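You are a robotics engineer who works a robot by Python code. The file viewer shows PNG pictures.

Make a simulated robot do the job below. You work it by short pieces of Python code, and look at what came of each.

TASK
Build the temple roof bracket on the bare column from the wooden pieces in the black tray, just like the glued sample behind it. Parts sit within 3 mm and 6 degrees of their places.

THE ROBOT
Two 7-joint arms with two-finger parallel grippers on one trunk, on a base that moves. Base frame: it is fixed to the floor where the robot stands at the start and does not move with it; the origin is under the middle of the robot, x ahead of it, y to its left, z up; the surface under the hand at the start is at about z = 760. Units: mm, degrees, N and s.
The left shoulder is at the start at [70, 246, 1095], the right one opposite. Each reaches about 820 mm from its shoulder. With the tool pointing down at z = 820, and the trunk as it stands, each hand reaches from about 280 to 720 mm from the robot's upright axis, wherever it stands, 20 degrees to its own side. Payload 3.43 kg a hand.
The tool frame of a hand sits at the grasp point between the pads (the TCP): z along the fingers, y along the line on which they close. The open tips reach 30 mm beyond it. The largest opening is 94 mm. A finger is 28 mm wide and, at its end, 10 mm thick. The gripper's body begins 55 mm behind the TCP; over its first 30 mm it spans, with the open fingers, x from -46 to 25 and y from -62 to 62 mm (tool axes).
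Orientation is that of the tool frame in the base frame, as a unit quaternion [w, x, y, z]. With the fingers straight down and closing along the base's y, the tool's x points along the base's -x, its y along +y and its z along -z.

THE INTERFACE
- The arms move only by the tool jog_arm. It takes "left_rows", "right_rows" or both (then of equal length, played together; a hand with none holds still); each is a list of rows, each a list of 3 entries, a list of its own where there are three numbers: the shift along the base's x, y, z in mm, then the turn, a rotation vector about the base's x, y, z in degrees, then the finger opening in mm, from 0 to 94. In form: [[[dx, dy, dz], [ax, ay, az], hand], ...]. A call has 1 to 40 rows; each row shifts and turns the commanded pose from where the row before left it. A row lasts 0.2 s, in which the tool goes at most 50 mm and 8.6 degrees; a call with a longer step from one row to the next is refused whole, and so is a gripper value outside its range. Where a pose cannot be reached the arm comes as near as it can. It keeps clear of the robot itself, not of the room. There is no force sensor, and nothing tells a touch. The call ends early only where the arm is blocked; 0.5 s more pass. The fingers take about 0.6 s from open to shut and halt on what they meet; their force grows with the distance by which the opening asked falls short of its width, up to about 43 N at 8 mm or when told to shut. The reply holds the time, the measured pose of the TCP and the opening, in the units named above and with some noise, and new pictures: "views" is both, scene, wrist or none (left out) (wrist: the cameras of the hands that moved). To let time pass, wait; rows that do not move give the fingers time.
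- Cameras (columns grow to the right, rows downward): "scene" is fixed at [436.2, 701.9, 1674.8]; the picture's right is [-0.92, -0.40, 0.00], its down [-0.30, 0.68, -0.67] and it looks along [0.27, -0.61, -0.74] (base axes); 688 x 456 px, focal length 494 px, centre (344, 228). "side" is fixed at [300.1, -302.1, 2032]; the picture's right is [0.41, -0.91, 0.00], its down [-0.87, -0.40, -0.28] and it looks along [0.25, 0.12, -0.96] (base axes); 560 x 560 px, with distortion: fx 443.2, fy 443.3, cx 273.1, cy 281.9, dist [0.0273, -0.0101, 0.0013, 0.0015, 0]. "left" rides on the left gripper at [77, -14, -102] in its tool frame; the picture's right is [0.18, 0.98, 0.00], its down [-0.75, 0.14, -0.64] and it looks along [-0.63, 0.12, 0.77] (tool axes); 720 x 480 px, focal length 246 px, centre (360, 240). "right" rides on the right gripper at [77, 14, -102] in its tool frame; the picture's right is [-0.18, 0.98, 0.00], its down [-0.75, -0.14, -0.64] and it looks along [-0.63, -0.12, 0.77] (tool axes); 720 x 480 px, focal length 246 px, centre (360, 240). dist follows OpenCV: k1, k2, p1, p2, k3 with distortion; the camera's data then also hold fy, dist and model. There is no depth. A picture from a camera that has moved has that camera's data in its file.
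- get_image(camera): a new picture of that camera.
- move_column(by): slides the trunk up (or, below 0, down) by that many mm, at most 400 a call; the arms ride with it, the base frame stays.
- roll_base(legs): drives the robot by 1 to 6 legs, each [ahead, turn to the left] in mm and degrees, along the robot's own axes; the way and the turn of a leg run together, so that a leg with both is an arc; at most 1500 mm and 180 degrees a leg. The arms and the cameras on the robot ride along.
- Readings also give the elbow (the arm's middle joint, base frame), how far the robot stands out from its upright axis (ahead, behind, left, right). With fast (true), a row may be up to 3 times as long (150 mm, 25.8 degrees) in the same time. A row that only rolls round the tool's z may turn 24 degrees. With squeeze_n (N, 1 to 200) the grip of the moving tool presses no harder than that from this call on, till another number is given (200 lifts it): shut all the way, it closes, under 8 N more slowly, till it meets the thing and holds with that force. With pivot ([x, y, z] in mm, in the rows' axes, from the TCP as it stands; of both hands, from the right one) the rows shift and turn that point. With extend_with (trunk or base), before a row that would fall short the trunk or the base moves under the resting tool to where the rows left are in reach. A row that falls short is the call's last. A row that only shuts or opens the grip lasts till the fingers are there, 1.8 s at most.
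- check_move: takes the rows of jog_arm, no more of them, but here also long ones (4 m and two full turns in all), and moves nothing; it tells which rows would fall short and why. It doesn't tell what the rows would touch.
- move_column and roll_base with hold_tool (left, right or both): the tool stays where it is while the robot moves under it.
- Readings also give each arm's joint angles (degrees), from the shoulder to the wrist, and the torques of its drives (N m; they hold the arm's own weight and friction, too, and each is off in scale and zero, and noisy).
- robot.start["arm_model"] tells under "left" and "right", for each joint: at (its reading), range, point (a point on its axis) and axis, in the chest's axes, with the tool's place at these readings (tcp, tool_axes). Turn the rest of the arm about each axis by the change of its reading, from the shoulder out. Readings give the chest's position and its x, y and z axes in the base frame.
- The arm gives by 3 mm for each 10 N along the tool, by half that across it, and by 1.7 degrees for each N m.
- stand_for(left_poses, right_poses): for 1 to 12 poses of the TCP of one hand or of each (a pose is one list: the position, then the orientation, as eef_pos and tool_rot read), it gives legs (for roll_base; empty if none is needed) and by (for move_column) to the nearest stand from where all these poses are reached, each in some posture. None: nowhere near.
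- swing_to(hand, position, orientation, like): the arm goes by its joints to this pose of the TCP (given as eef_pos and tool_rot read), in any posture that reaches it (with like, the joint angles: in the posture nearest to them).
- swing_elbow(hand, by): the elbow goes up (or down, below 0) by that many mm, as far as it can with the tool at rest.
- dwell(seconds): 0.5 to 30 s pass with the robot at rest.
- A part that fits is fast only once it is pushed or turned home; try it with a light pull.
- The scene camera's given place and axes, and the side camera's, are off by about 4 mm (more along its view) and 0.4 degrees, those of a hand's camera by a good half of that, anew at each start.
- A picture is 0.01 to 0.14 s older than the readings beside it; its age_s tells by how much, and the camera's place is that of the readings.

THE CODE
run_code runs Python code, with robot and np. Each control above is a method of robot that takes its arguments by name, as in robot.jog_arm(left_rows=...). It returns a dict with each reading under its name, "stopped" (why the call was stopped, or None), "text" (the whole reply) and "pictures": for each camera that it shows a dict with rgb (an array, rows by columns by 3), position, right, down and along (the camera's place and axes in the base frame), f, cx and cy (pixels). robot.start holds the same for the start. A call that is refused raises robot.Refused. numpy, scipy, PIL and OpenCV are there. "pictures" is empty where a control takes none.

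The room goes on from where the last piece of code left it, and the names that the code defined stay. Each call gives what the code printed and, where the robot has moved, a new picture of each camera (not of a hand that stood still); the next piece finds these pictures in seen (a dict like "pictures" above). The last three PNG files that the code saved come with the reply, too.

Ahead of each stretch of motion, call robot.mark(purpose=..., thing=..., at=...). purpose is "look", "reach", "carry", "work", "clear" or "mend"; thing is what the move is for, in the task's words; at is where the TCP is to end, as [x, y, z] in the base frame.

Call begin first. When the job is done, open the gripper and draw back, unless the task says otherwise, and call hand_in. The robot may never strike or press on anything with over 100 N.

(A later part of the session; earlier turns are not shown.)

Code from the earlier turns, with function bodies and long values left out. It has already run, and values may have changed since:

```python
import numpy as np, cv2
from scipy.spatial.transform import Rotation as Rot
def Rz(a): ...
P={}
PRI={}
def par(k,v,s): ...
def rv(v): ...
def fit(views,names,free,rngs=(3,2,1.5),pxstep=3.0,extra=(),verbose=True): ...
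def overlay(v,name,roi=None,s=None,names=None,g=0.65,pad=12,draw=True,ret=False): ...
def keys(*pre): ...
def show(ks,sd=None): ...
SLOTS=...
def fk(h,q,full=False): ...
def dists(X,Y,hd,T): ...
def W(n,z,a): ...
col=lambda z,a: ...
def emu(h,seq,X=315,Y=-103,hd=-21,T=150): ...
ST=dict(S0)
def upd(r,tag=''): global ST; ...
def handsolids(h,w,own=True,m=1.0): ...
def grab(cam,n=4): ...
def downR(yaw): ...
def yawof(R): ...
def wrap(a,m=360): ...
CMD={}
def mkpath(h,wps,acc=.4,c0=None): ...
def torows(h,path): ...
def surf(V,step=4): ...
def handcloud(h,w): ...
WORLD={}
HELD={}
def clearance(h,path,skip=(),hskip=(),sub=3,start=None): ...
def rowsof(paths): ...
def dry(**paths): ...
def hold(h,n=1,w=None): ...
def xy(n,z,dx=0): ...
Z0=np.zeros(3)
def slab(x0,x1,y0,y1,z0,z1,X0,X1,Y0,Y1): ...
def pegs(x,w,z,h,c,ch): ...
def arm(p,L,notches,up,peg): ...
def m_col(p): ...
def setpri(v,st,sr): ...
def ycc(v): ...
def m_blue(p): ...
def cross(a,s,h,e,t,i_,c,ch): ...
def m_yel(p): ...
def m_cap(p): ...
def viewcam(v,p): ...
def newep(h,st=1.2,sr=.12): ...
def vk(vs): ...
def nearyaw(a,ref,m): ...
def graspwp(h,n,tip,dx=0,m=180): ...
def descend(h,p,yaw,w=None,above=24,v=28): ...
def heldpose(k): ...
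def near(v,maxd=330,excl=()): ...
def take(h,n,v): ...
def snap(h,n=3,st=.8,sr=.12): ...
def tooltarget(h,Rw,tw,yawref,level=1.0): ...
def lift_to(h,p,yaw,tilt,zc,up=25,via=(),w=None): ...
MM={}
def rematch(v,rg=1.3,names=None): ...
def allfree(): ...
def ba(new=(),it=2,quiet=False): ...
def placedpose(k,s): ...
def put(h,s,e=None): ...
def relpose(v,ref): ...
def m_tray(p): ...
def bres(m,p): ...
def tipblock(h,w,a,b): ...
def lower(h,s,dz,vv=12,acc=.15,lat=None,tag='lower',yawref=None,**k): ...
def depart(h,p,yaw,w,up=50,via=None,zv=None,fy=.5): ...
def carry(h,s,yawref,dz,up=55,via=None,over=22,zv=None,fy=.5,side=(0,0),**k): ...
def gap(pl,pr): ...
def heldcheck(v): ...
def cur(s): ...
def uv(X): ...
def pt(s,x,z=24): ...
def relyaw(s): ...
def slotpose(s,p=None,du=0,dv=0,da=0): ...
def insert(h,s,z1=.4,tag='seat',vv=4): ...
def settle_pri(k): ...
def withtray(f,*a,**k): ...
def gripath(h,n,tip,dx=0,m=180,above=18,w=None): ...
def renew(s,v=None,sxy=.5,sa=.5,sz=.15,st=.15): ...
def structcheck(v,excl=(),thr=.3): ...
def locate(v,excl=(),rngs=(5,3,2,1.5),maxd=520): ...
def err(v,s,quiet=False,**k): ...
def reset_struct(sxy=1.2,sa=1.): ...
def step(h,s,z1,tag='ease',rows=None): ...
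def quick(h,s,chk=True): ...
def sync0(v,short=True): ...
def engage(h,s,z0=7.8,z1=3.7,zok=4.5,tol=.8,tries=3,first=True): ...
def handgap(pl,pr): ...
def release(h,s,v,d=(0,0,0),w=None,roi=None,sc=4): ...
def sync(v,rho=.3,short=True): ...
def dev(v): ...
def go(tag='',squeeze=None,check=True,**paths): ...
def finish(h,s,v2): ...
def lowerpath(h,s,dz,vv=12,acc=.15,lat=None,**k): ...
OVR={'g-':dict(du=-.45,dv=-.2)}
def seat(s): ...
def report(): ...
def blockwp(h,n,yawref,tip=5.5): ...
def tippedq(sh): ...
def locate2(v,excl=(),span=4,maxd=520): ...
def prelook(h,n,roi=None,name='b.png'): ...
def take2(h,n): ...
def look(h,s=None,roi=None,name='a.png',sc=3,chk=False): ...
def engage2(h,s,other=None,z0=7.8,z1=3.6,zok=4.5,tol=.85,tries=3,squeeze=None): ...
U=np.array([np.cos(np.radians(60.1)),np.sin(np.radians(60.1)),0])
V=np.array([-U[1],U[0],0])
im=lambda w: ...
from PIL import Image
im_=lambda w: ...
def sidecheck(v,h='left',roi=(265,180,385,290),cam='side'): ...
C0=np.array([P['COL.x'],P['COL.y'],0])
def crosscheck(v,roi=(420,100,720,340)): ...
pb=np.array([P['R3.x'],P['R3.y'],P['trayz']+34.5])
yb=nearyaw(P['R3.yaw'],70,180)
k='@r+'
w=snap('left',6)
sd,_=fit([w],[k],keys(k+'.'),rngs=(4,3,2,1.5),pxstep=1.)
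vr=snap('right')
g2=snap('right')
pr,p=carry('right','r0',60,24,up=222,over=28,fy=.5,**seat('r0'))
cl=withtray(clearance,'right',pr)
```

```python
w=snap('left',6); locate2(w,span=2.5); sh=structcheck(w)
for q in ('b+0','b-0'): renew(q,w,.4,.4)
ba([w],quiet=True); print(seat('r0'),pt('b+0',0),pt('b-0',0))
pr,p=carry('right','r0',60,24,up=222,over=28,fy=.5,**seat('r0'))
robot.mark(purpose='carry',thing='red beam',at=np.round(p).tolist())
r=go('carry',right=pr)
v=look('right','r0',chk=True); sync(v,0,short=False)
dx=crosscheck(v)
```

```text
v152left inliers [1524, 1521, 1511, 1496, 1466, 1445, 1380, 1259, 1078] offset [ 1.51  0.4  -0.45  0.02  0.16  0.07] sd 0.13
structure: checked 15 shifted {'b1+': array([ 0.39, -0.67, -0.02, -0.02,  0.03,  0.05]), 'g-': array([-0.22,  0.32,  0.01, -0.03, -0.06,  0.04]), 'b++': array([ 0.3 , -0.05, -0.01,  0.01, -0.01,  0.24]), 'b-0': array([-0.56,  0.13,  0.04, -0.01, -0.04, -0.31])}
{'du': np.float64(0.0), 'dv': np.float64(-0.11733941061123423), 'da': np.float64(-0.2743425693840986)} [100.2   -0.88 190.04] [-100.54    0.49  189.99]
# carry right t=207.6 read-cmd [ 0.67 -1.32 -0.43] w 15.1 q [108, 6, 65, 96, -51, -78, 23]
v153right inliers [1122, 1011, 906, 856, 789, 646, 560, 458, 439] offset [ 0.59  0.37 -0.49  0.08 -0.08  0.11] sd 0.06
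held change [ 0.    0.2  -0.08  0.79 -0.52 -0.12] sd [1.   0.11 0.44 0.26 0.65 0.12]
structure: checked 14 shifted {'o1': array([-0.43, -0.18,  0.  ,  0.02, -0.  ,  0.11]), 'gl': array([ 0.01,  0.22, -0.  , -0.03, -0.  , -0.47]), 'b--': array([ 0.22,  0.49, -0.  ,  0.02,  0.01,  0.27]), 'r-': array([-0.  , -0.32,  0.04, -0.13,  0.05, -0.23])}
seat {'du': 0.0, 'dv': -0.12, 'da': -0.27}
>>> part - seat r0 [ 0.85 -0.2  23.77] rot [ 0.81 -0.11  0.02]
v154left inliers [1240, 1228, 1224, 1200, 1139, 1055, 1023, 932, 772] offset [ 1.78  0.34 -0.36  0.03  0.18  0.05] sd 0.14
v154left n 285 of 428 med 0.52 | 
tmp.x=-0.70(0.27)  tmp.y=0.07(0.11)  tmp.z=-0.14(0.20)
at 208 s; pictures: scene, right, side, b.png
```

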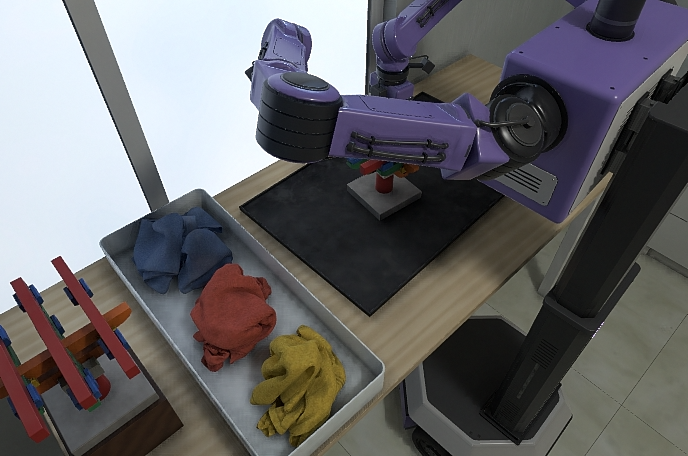

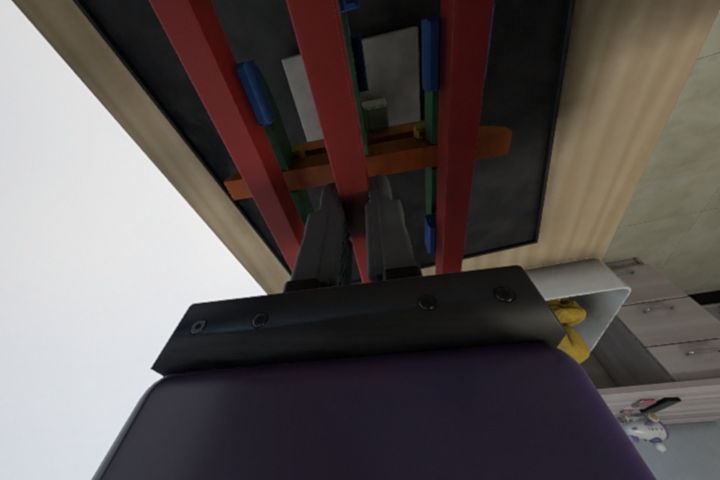

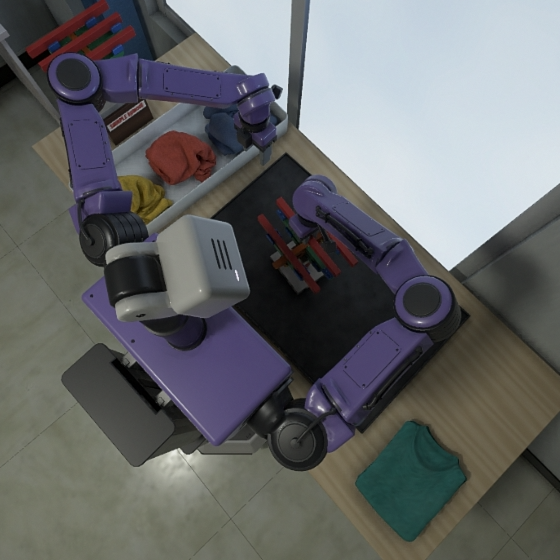

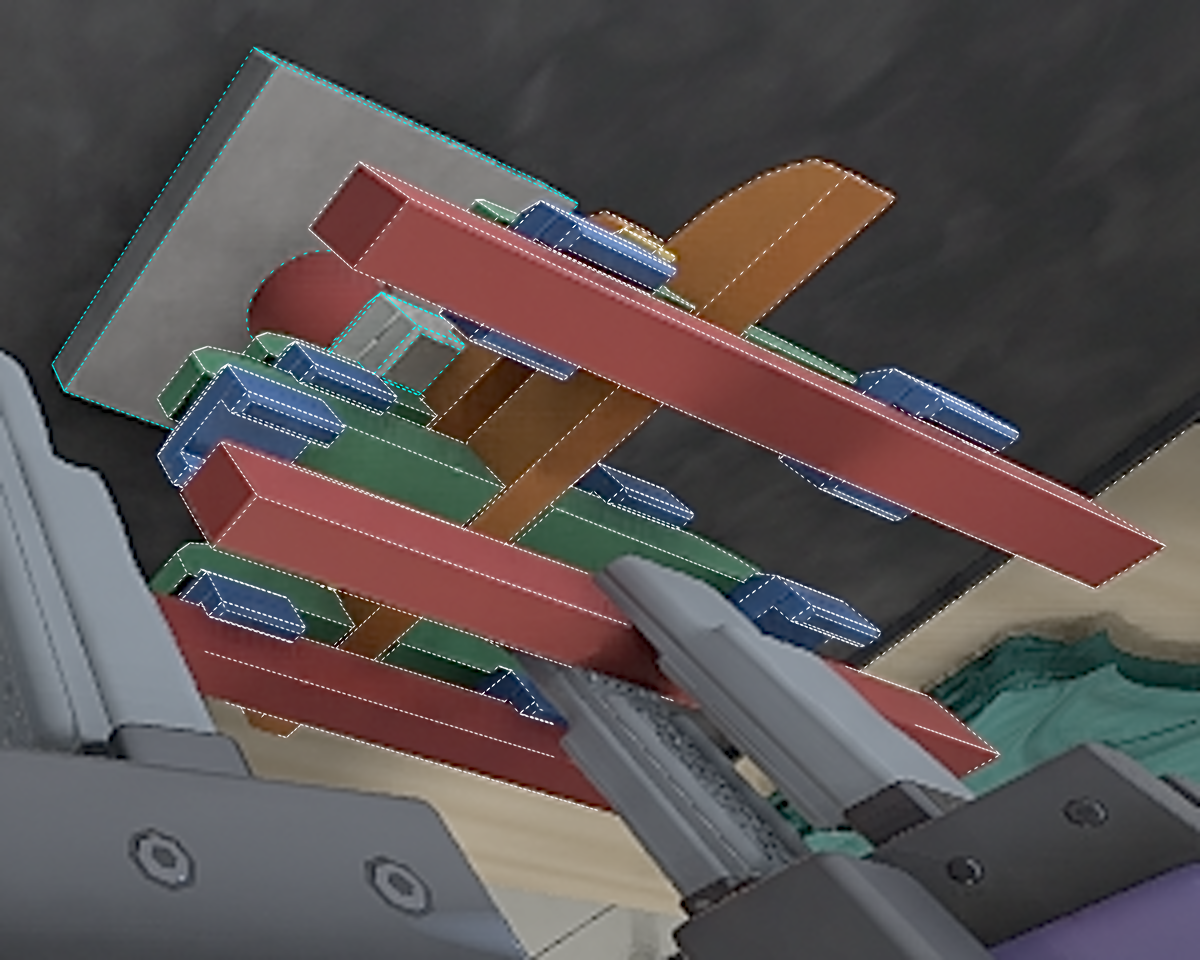

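```python
MM[v['id']]=[m for m in MM[v['id']] if m['o']['name']!='hR3']; PRI['hR3.a']=(0,.1); ba([],it=1,quiet=True); print(np.round([P[k] for k in keys('hR3.')],2))
v['serr']=err(v,'r0',**seat('r0'))
def crosscheck2(v):
    _,Rt,tt=viewcam(v,P); R_,t_=HELD['right']['pose'](P); Rw=Rt@R_; tw=tt+Rt@t_
    for a,s_ in zip('xyzbc',(2,.3,.3,.3,.3)): par('tmp.'+a,0,s_)
    o=dict(name='tmp',kind='beam',pose=lambda p:(Rz(p['tmp.c'])@rv(V*p['tmp.b'])@Rw,tw+U*p['tmp.x']+V*p['tmp.y']+[0,0,p['tmp.z']]))
    w=snap('left',6); w['objs']=[x for x in w['objs'] if not x.get('tool')]+[o]; w['tools']['right']=(Rt,tt)
    locate(w,excl=['tmp'],rngs=(4,2.5,1.5))
    sd,_=fit([w],['tmp'],keys('tmp.'),rngs=(3,2,1.5),pxstep=1.); show(keys('tmp.'),sd); d=[P[k] for k in keys('tmp.')]
    for k in keys('tmp.'): P.pop(k); PRI.pop(k)
    return d
d=crosscheck2(v)
```

```text
[-0.32 -0.01 35.3   0.   -0.17 -0.02]
>>> part - seat r0 [ 0.72 -0.48 23.58] rot [ 0.02 -0.1   0.08]
v155left n 1383 res 0.21 offset [ 1.5   0.38 -0.46  0.02  0.16  0.08] sd 0.14
v155left n 284 of 428 med 0.43 | 
tmp.x=-1.04(0.37)  tmp.y=0.42(0.14)  tmp.z=-0.32(0.25)  tmp.b=0.44(0.10)  tmp.c=-0.02(0.05)
at 208 s; pictures: none, as the robot has not moved
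```

```python
def wpose():
    _,Rt,tt=viewcam(v,P); R_,t_=HELD['right']['pose'](P); return Rt@R_,tt+Rt@t_
R0,t0=wpose(); P['hR3.b']+=.3; P['hR3.x']+=.8; R1_,t1=wpose()
db=np.degrees(Rot.from_matrix(R1_@R0.T).as_rotvec())@V; du=(t1-t0)@U; print(db,du)
if db<0: P['hR3.b']-=.6
if du>0: P['hR3.x']-=1.6
PRI['hR3.b']=(P['hR3.b'],.05); PRI['hR3.x']=(P['hR3.x'],.2)
d=crosscheck2(v); v['serr']=err(v,'r0',**seat('r0'))
OVR['r0']=dict(da=-.35)
go('lower',right=lowerpath('right','r0',10.2,**seat('r0'))); v=quick('right','r0'); d=crosscheck2(v)
```

```text
0.29999983327620505 -0.79999902311921
v156left n 1380 res 0.21 offset [ 1.51  0.37 -0.46  0.02  0.16  0.08] sd 0.14
v156left n 284 of 428 med 0.43 | 
tmp.x=-0.40(0.38)  tmp.y=0.44(0.14)  tmp.z=-0.37(0.25)  tmp.b=0.20(0.11)  tmp.c=0.01(0.05)
>>> part - seat r0 [-0.08 -0.48 23.58] rot [0.02 0.2  0.08]
# lower right t=208.6 read-cmd [1.76 0.13 1.28] w 15.1
v157right n 1383 res 0.21 offset [ 0.86  0.57  0.41 -0.2   0.16  0.14] sd 0.04
dev [0.86 0.57 0.41]
structure: checked 14 shifted {'y-': array([-0.75,  0.06, -0.01, -0.01, -0.01,  0.04])}
>>> part - seat r0 [ 0.77 -0.44 10.61] rot [0.04 0.25 0.14]
v158left n 1339 res 0.21 offset [ 1.61  0.4  -0.55  0.02  0.16  0.08] sd 0.14
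v158left n 266 of 407 med 0.46 | 
tmp.x=-0.28(0.39)  tmp.y=0.51(0.13)  tmp.z=-0.26(0.26)  tmp.b=0.31(0.15)  tmp.c=-0.00(0.06)
at 209 s; pictures: scene, right, side
```

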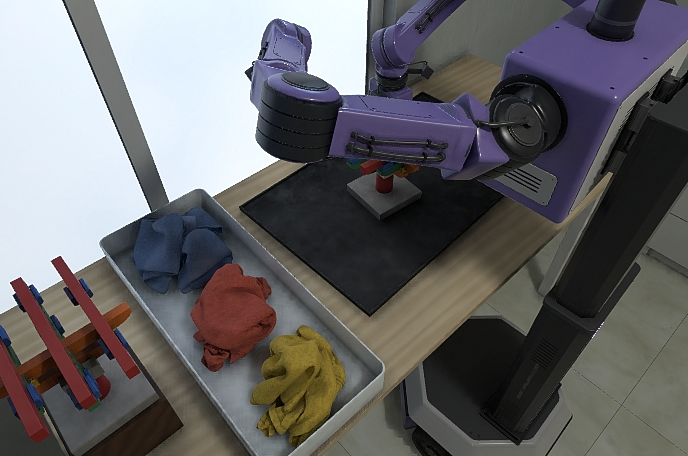

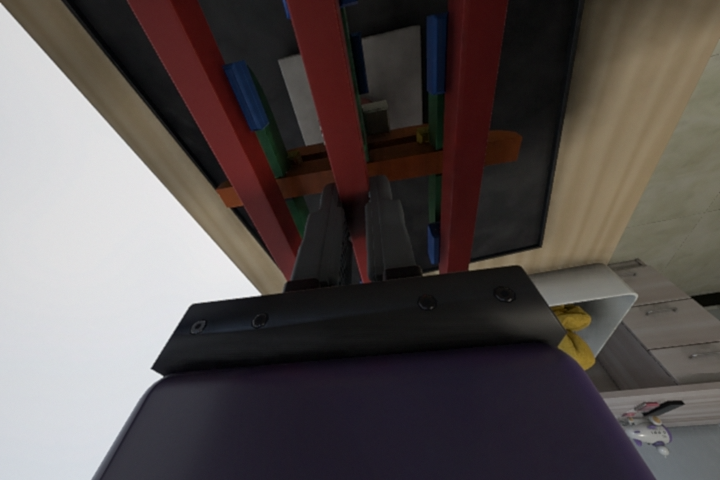

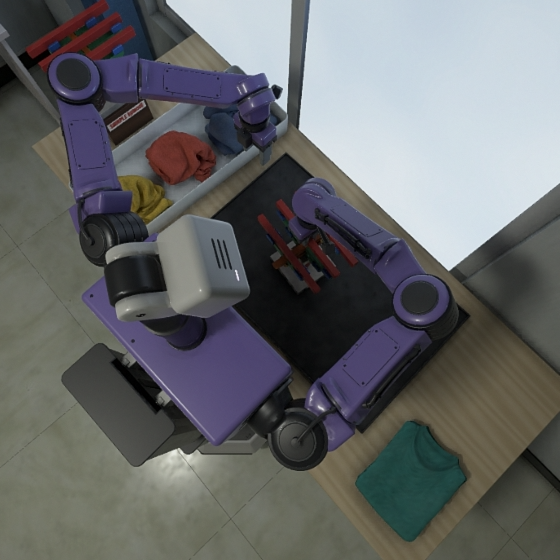

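```python
sync(v,.4)
step('right','r0',5.0,rows=3); v=quick('right','r0'); e=v['serr'][0]
tip_=any(abs(d[2])>.4 or abs(d[4])>.45 or np.abs(d[:2]).max()>1 for d in v['shift'].values()); print(tip_)
if not tip_ and abs(e[1])<1.3:
    sync(v,.4); step('right','r0',0.9,rows=2); v=quick('right','r0'); d=crosscheck2(v)
```

```text
step [-0.36 -0.23 -5.4 ]
# ease right t=209.5 read-cmd [-0.14 -0.17  0.68] w 15.1
v159right n 1477 res 0.22 offset [-0.09  0.26  0.73 -0.19  0.16  0.13] sd 0.04
dev [0.25 0.49 0.87]
structure: checked 14 shifted {'gl': array([ 0.01,  0.43, -0.  , -0.03,  0.  ,  0.09])}
>>> part - seat r0 [0.03 0.23 5.73] rot [0.04 0.25 0.13]
False
step [ 0.22  0.02 -4.31]
# ease right t=210.2 read-cmd [ 0.26 -0.67  0.58] w 15.1
v160right n 1434 res 0.23 offset [ 0.73 -0.3  -0.11 -0.2   0.16  0.14] sd 0.04
dev [ 0.82 -0.11  0.24]
structure: checked 14 shifted {'gl': array([ 0.01,  0.34, -0.  , -0.02,  0.  ,  0.09])}
>>> part - seat r0 [-0.05 -0.76  0.79] rot [0.03 0.25 0.14]
v161left n 1313 res 0.22 offset [ 1.67  0.4  -0.5   0.01  0.17  0.06] sd 0.14
v161left n 252 of 333 med 0.44 | 
tmp.x=-0.26(0.42)  tmp.y=0.23(0.13)  tmp.z=-0.30(0.27)  tmp.b=0.30(0.18)  tmp.c=0.00(0.07)
at 210 s; pictures: scene, right, side
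```

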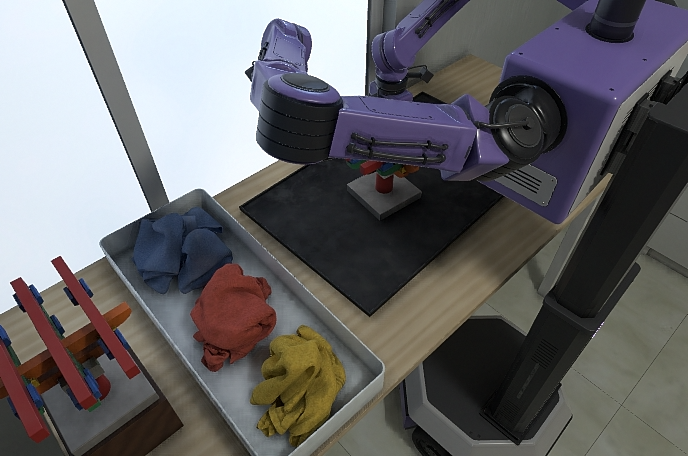

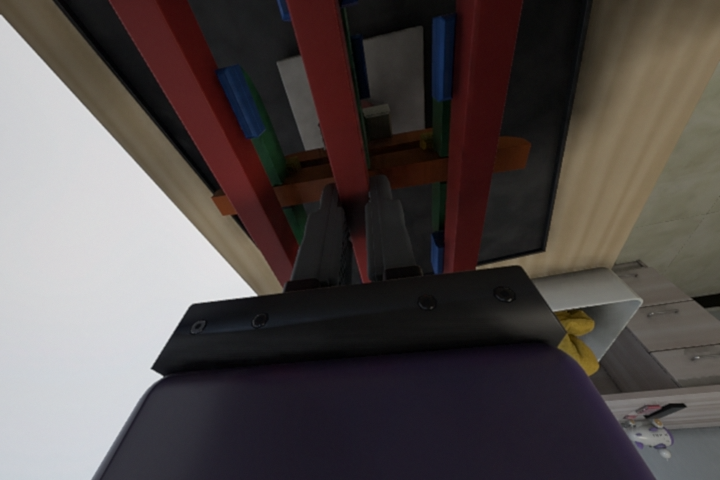

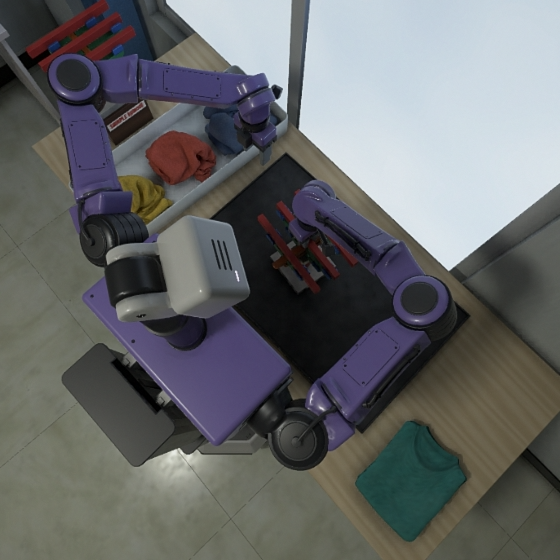

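```python
c=CMD['right']; robot.mark(purpose='clear',thing='red beam',at=c['p'].round().tolist())
go('open',check=False,right=[dict(c,w=25)])
k=put('right','r0',v['err']); PRI[k+'.z']=(0,1.5); PRI[k+'.a']=(0,.4); PRI[k+'.b']=(0,2); PRI[k+'.c']=(0,2); PRI[k+'.x']=(0,2)
w=snap('left',6); locate(w,excl=[k],rngs=(4,2.5,1.5))
sd,_=fit([w],[k],keys(k+'.'),rngs=(4,3,2,1.5),pxstep=1.); show(keys(k+'.'),sd)
rest=C0-240*U+15*V+[0,0,1060]
pr=mkpath('right',[dict(p=c['p']+[0,0,52],r=20,v=30,tilt=Z0),dict(p=rest,yaw=-15,w=50)],acc=.3)
print(len(pr),withtray(clearance,'right',pr)); print([ (np.round(a['p']).astype(int).tolist(),round(a['yaw']),round(a['w'])) for a in pr]); print(robot.check_move(**rowsof(dict(right=pr)))['text'])
```

```text
# open right t=211.0 read-cmd [ 1.26 -1.47  0.58] w 25.1
v162left n 1250 res 0.23 offset [ 1.62  0.44 -0.45  0.01  0.16  0.05] sd 0.14
v162left n 295 of 382 med 0.28 | 
@r0.x=-3.69(0.86)  @r0.y=0.61(0.36)  @r0.z=-3.81(0.70)  @r0.a=-0.79(0.35)  @r0.b=0.71(0.25)  @r0.c=0.09(0.10)
14 [(4.7, 0, 'hand', '@r0'), (22.0, 0, 'hand', '@gl'), (22.4, 0, 'hand', '@ol'), (23.3, 0, 'hand', '@r-'), (24.5, 0, 'hand', '@r+')]
[([721, -202, 987], 60, 25), ([721, -202, 1006], 60, 25), ([716, -210, 1032], 57, 26), ([702, -230, 1037], 49, 29), ([689, -251, 1040], 42, 31), ([675, -272, 1042], 34, 34), ([661, -293, 1045], 26, 36), ([647, -313, 1048], 18, 39), ([634, -334, 1051], 10, 41), ([620, -355, 1054], 3, 44), ([606, -375, 1056], -5, 47), ([596, -390, 1058], -10, 48), ([590, -400, 1060], -14, 50), ([588, -403, 1060], -15, 50)]
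every row is in reach
at 211 s; pictures: scene, right, side
```

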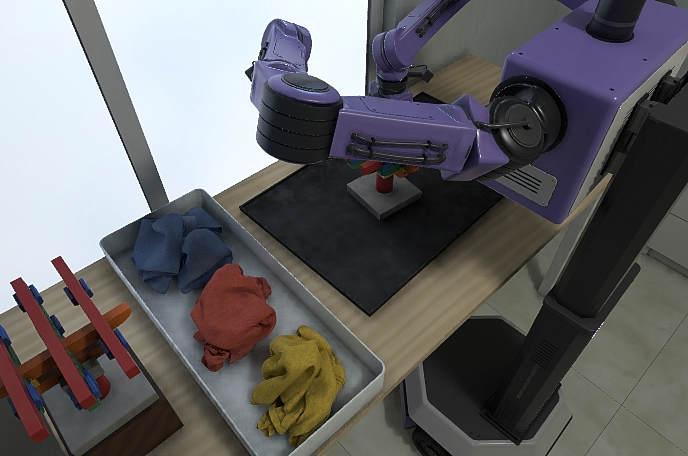

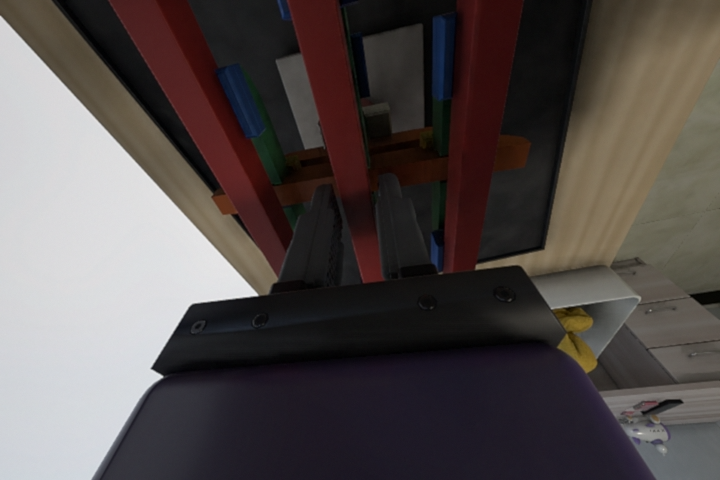

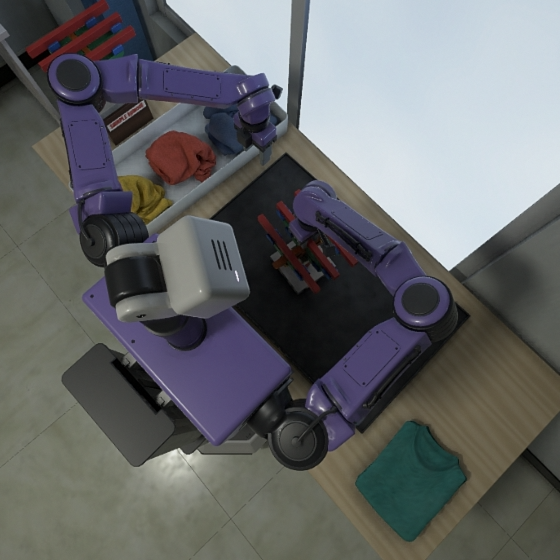

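```python
P.update({k+'.x':-.3,k+'.y':-.5,k+'.z':0,k+'.a':0,k+'.b':0,k+'.c':-.3}); settle_pri(k)
sd,M_=fit([w],[k],keys(k+'.'),rngs=(3,2,1.5),pxstep=1.); show(keys(k+'.'),sd)
overlay(w,'a.png',(455,195,555,265),10,g=.6); overlay(w,'b.png',(590,230,690,300),10,g=.6)
```

```text
v162left n 291 of 380 med 0.30 | 
@r0.x=0.47(0.30)  @r0.y=-1.02(0.11)  @r0.z=-0.09(0.15)  @r0.a=-0.05(0.15)  @r0.b=0.02(0.13)  @r0.c=-0.23(0.06)
at 211 s; pictures: a.png, b.png
```

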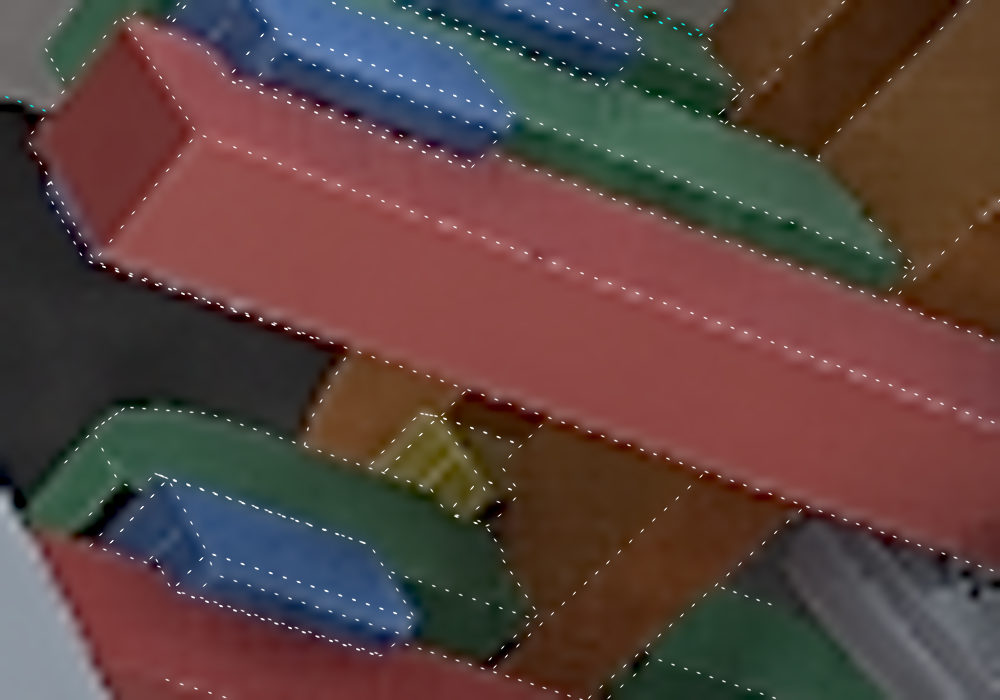

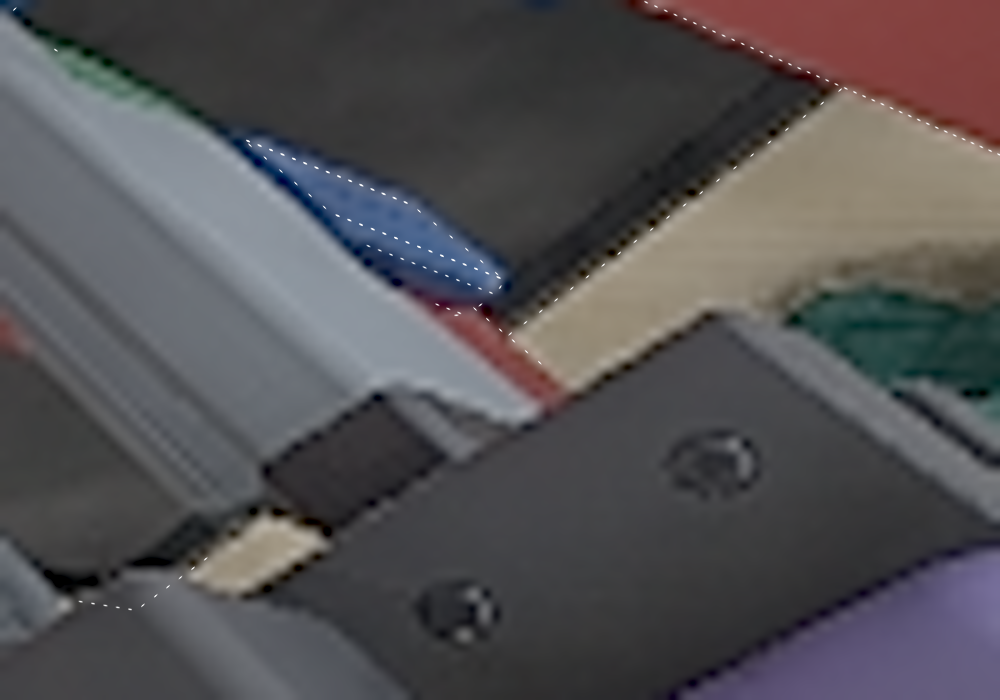

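```python
robot.mark(purpose='clear',thing='bracket',at=np.round(rest).tolist())
r=go('clear',right=pr)
wl=snap('left',8); wr=snap('right',8); locate2(wl,span=2.5); locate2(wr,span=3)
# free refit of every part from the two final pictures alone
for s in [q[1:] for q in WORLD if q[0]=='@']:
    old=WORLD['@'+s]; renew(s,None,1.2,1.2,1.0,.8)
    for w_ in (wl,wr): w_['objs']=[WORLD['@'+s] if x is old else x for x in w_['objs']]
names=[x['name'] for q,x in WORLD.items() if q[0]=='@']; free=[k_ for n in names for k_ in keys(n+'.')]+keys(wl['id']+'.')+keys(wr['id']+'.')
for w_ in(wl,wr):
    for a in 'xyz': PRI[w_['id']+'.'+a]=(P[w_['id']+'.'+a],.3)
sd,M_=fit([wl,wr],names+['COL','TRAY'],free,rngs=(2.5,1.8,1.3),pxstep=1.5)
for s in SLOTS:
    n=WORLD['@'+s]['name']; kind,u,v_,l,yw=SLOTS[s]; npts=sum(len(m['I']) for m in M_ if m['o']['name']==n)
    print('%-4s'%s,'du,dv',np.round(np.array(pt(s,0)[:2])-[u,v_],1),'z,a,b',np.round([P[n+'.'+a] for a in 'zab'],1),'yaw %.1f'%relyaw(s),'pts',npts,'sd %.1f'%max(sd[n+'.'+a] for a in 'xyz'))
overlay(wl,'a.png',(420,100,720,340),3,g=.6); overlay(wr,'b.png',(380,40,720,320),3,g=.55)
```

```text
# clear right t=214.6 read-cmd [-0.79 -1.5  -0.3 ] w 49.5 q [143, 48, 37, 134, -50, -73, 80]
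v163left inliers [1492, 1490, 1472, 1427, 1418, 1379, 1302, 1302, 947] offset [ 1.26  0.31 -0.28  0.02  0.12  0.08] sd 0.13
v164right inliers [1239, 1236, 1229, 1206, 1183, 1117, 864, 706, 507] offset [-1.36 -0.65 -0.56  0.09 -0.29 -0.1 ] sd 0.12
v163left n 3359 of 4251 med 0.16 | v164right n 3161 of 4238 med 0.22 | 
cap  du,dv [-0.6 -0.4] z,a,b [ 0.  -0.1  0.4] yaw 0.2 pts 248 sd 0.5
g1   du,dv [-0.  -0.8] z,a,b [ 0.7 -0.5 -0.1] yaw 0.1 pts 84 sd 0.6
o1   du,dv [-0.2 -0.3] z,a,b [0.3 0.1 0.5] yaw -0.5 pts 87 sd 0.3
b1+  du,dv [-0.2 -1.5] z,a,b [-0.6 -0.6 -0.1] yaw -0.8 pts 261 sd 0.4
b1-  du,dv [-0.8  0.2] z,a,b [-1.1  0.2  0.2] yaw 0.6 pts 255 sd 0.4
y+   du,dv [0.3 0.2] z,a,b [-0.4  0.1 -0.1] yaw -0.4 pts 102 sd 0.5
y-   du,dv [-0.4 -0. ] z,a,b [-0.4  0.   0. ] yaw -1.4 pts 94 sd 0.6
gl   du,dv [-0.3 -0. ] z,a,b [ 0.5 -0.4  0.1] yaw -0.4 pts 270 sd 0.3
g+   du,dv [0.5 0.3] z,a,b [ 0.1 -0.5  0.2] yaw -0.4 pts 161 sd 0.5
g-   du,dv [-0.3  0.3] z,a,b [ 0.2 -0.2 -0.2] yaw -0.6 pts 165 sd 0.4
ol   du,dv [-0.1  0.4] z,a,b [-0.1 -0.4  0.1] yaw -0.4 pts 362 sd 0.2
b+0  du,dv [-0.1 -1.2] z,a,b [ 0.3 -0.1 -0.1] yaw -0.5 pts 272 sd 0.4
b-0  du,dv [-0.6  0.3] z,a,b [ 0.2 -0.2 -0.2] yaw -0.4 pts 328 sd 0.3
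b++  du,dv [1.6 0.2] z,a,b [-0.8 -0.1  0.2] yaw -0.1 pts 175 sd 0.4
b-+  du,dv [-0.1  0.6] z,a,b [-0.1 -0.2 -0.3] yaw -0.3 pts 447 sd 0.3
b+-  du,dv [-0.1 -0.4] z,a,b [0.5 0.  0.1] yaw -0.1 pts 380 sd 0.4
b--  du,dv [-0.3  0.5] z,a,b [ 0.7 -0.2  0.2] yaw -0.5 pts 358 sd 0.4
r0   du,dv [ 0.7 -1.2] z,a,b [0.2 1.1 0.1] yaw -0.3 pts 661 sd 0.2
r+   du,dv [-0.3  0.8] z,a,b [ 0.2 -2.3 -0.1] yaw -0.4 pts 499 sd 0.2
r-   du,dv [-0.4  0.4] z,a,b [-0.2  2.2  0. ] yaw -0.5 pts 716 sd 0.2
at 215 s; pictures: scene, right, side, a.png, b.png
```

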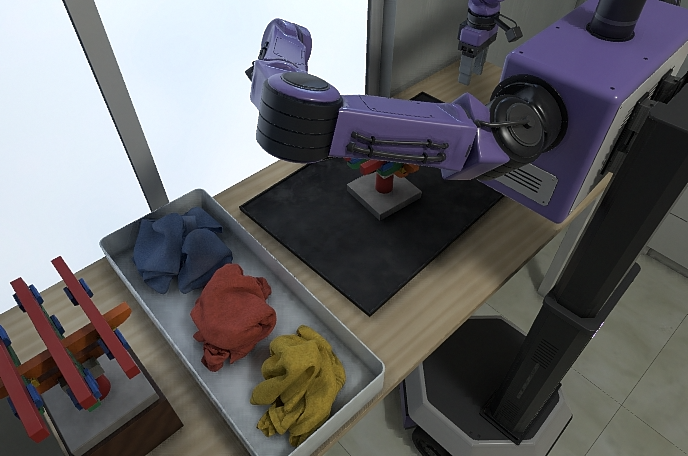

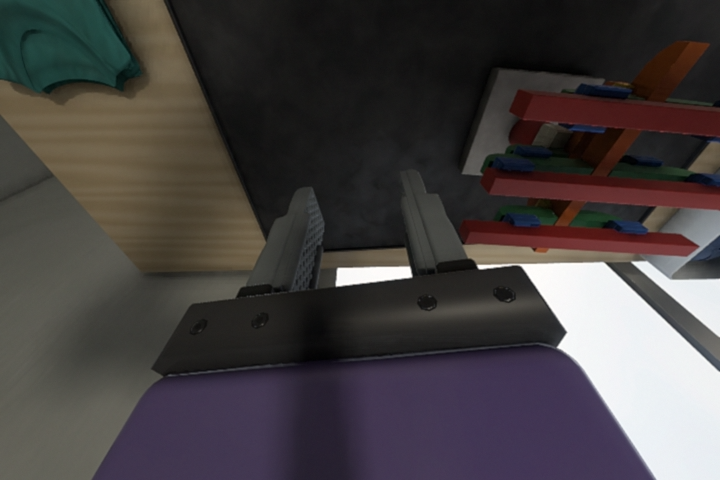

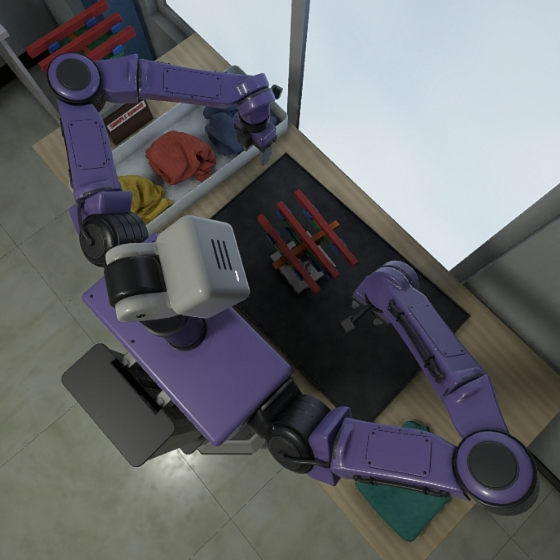

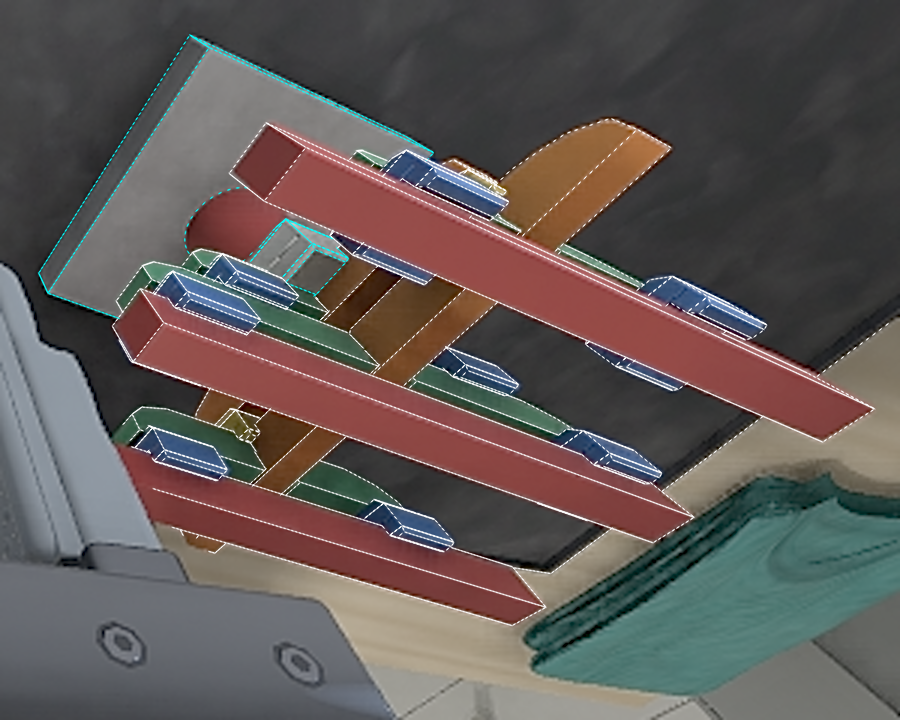

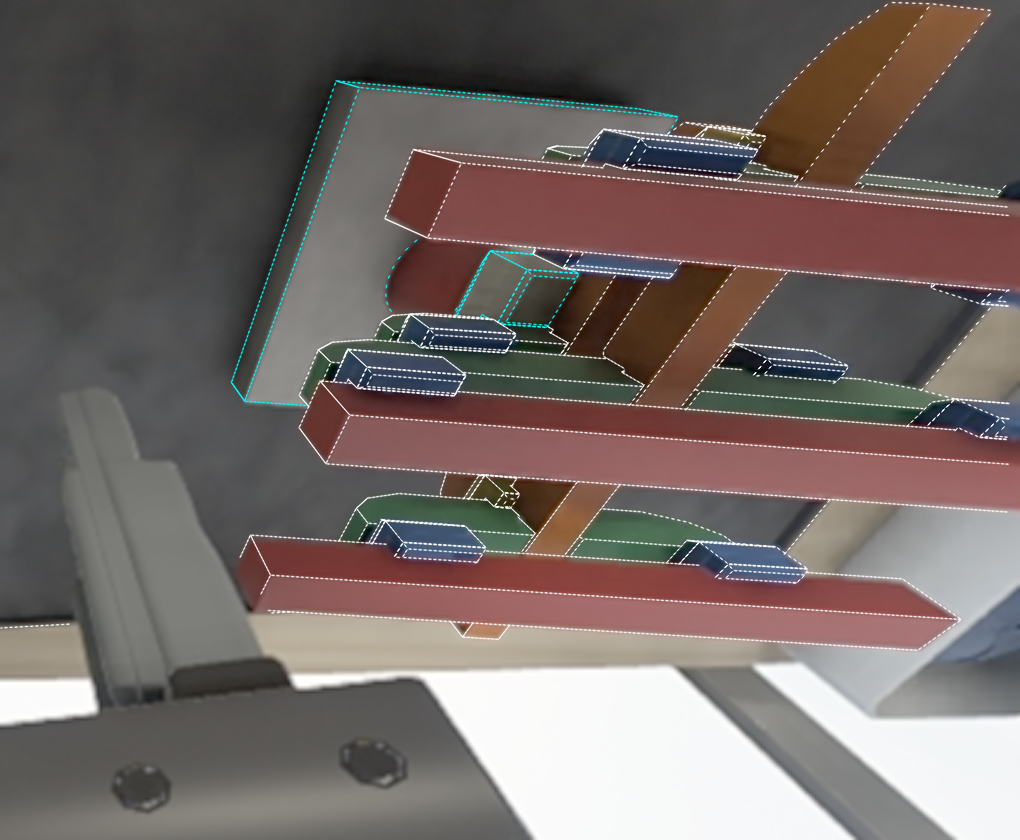

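```python
import cv2
rows=[]
for cam,regs in (('scene',{'sample':(0,250,190,456),'bin+cloths':(95,185,390,456),'column plate':(345,175,425,222),'tray corner':(235,190,300,240)}),('side',{'sample':(25,0,110,50),'shirt':(355,490,470,545),'tray near corner':(320,380,385,432)})):
    A=robot.start['pictures'][cam]['rgb'].astype(np.float32); B=grab(cam,4)['rgbf']
    for n,(x0,y0,x1,y1) in regs.items():
        a=A[y0:y1,x0:x1].mean(2); b=B[y0:y1,x0:x1].mean(2)
        (dx,dy),q=cv2.phaseCorrelate(a.astype(np.float64),b.astype(np.float64),cv2.createHanningWindow(a.shape[::-1],cv2.CV_64F)); print(cam,n,'shift px %.2f %.2f'%(dx,dy),'q %.2f'%q)
    rows.append(np.concatenate([A,B],1))
Image.fromarray(np.clip(rows[0],0,255).astype(np.uint8)).save('a.png'); Image.fromarray(np.clip(rows[1],0,255).astype(np.uint8)).save('b.png')
print(ST['left_eef_pos'],ST['left_width'],ST['right_eef_pos'],ST['right_width'],[k for k in WORLD if k[0]!='@'])
```

```text
scene sample shift px 0.01 0.00 q 1.00
scene bin+cloths shift px -0.01 0.01 q 0.90
scene column plate shift px -0.08 0.15 q 0.89
scene tray corner shift px 0.30 -0.11 q 0.74
side sample shift px 0.08 0.00 q 0.98
side shirt shift px 0.06 -0.08 q 1.05
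side tray near corner shift px -2.26 -73.50 q -0.00
[854.9, -0.3, 1060.9] 48.9 [587.5, -404.1, 1059.7] 49.5 ['COL']
at 215 s; pictures: a.png, b.png
```

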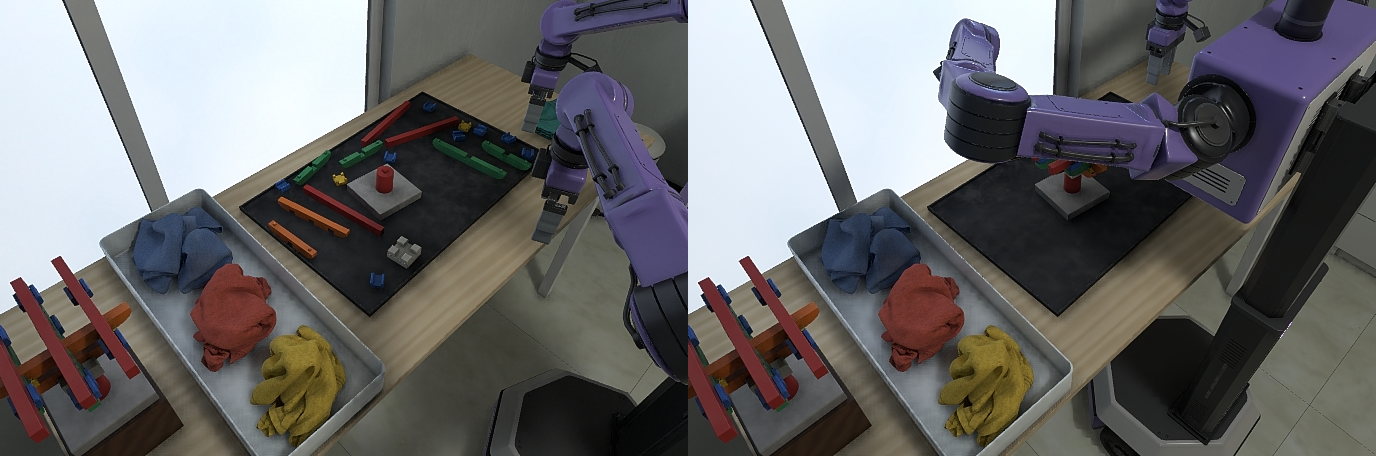

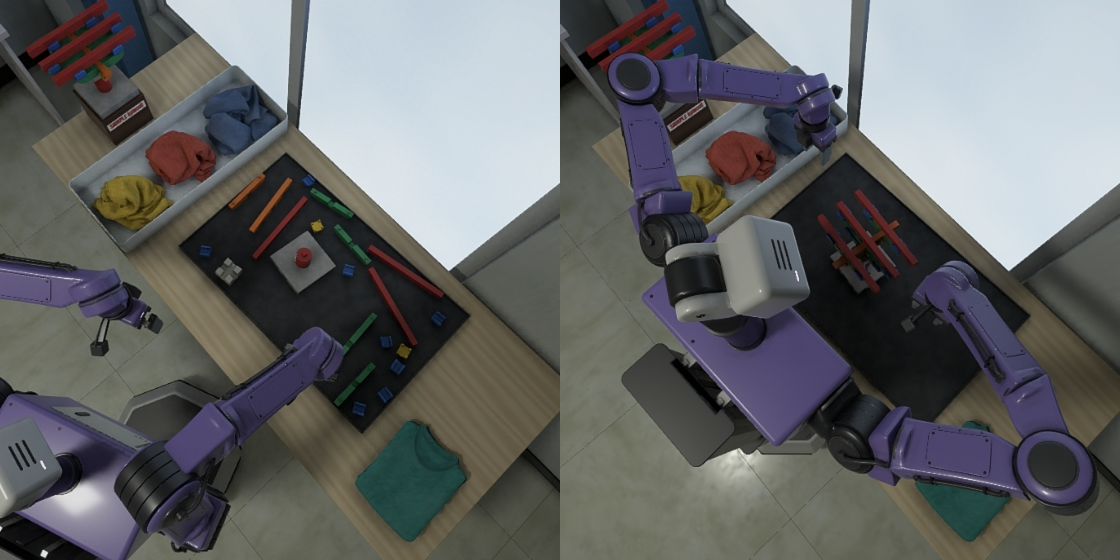

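```python
print({k:round(float(P[k]),1) for k in P if k.startswith(('SM.','COL.','TRAY.'))})
S=robot.start['pictures']['side']['rgb'][0:150,15:165]; N=grab('side',6)['rgb'][170:310,235:375]
a=Image.fromarray(S).resize((600,600),Image.BICUBIC); b=Image.fromarray(N).resize((600,600),Image.BICUBIC)
o=Image.new('RGB',(1200,600)); o.paste(a,(0,0)); o.paste(b,(600,0)); o.save('a.png')
```

```text
{'COL.x': 720.9, 'COL.y': -202.0, 'COL.yaw': -29.8, 'SM.x': 947.3, 'SM.y': 547.8, 'SM.z': 881.1, 'SM.yaw': -23.8, 'SM.l0': 80.0, 'SM.l1': 103.0, 'SM.l2': 127.0, 'SM.l3': 140.0, 'SM.l4': 164.0, 'SM.l5': 177.0, 'TRAY.x': 694.1, 'TRAY.y': -270.4, 'TRAY.yaw': -21.3}
at 215 s; pictures: a.png
```

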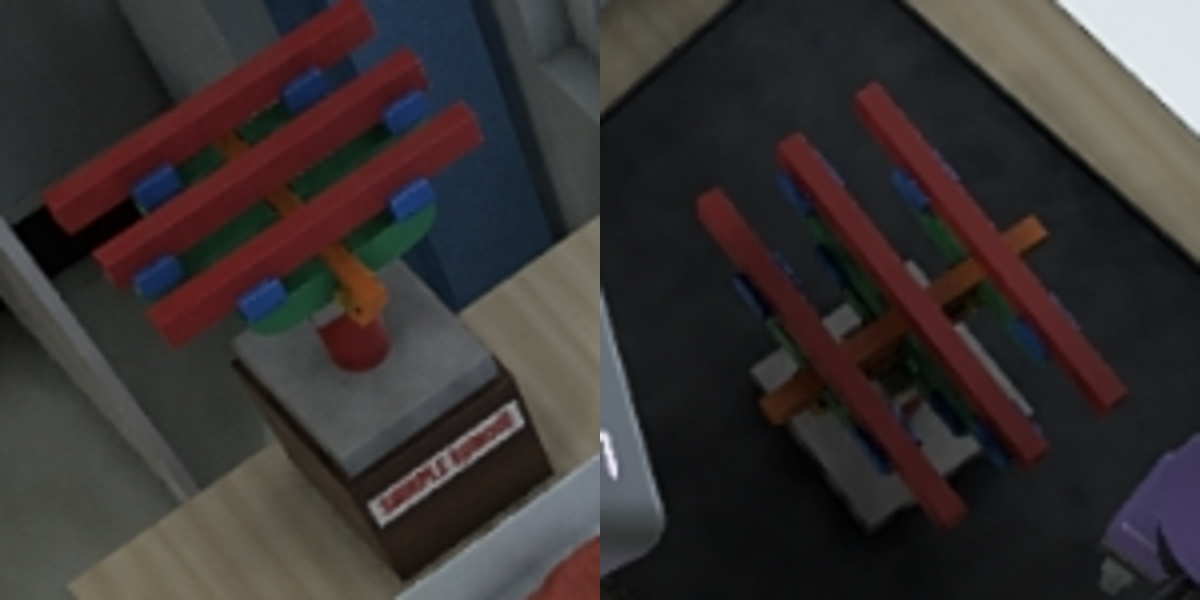

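Request:
hand_in()

```text
Handed in.
```

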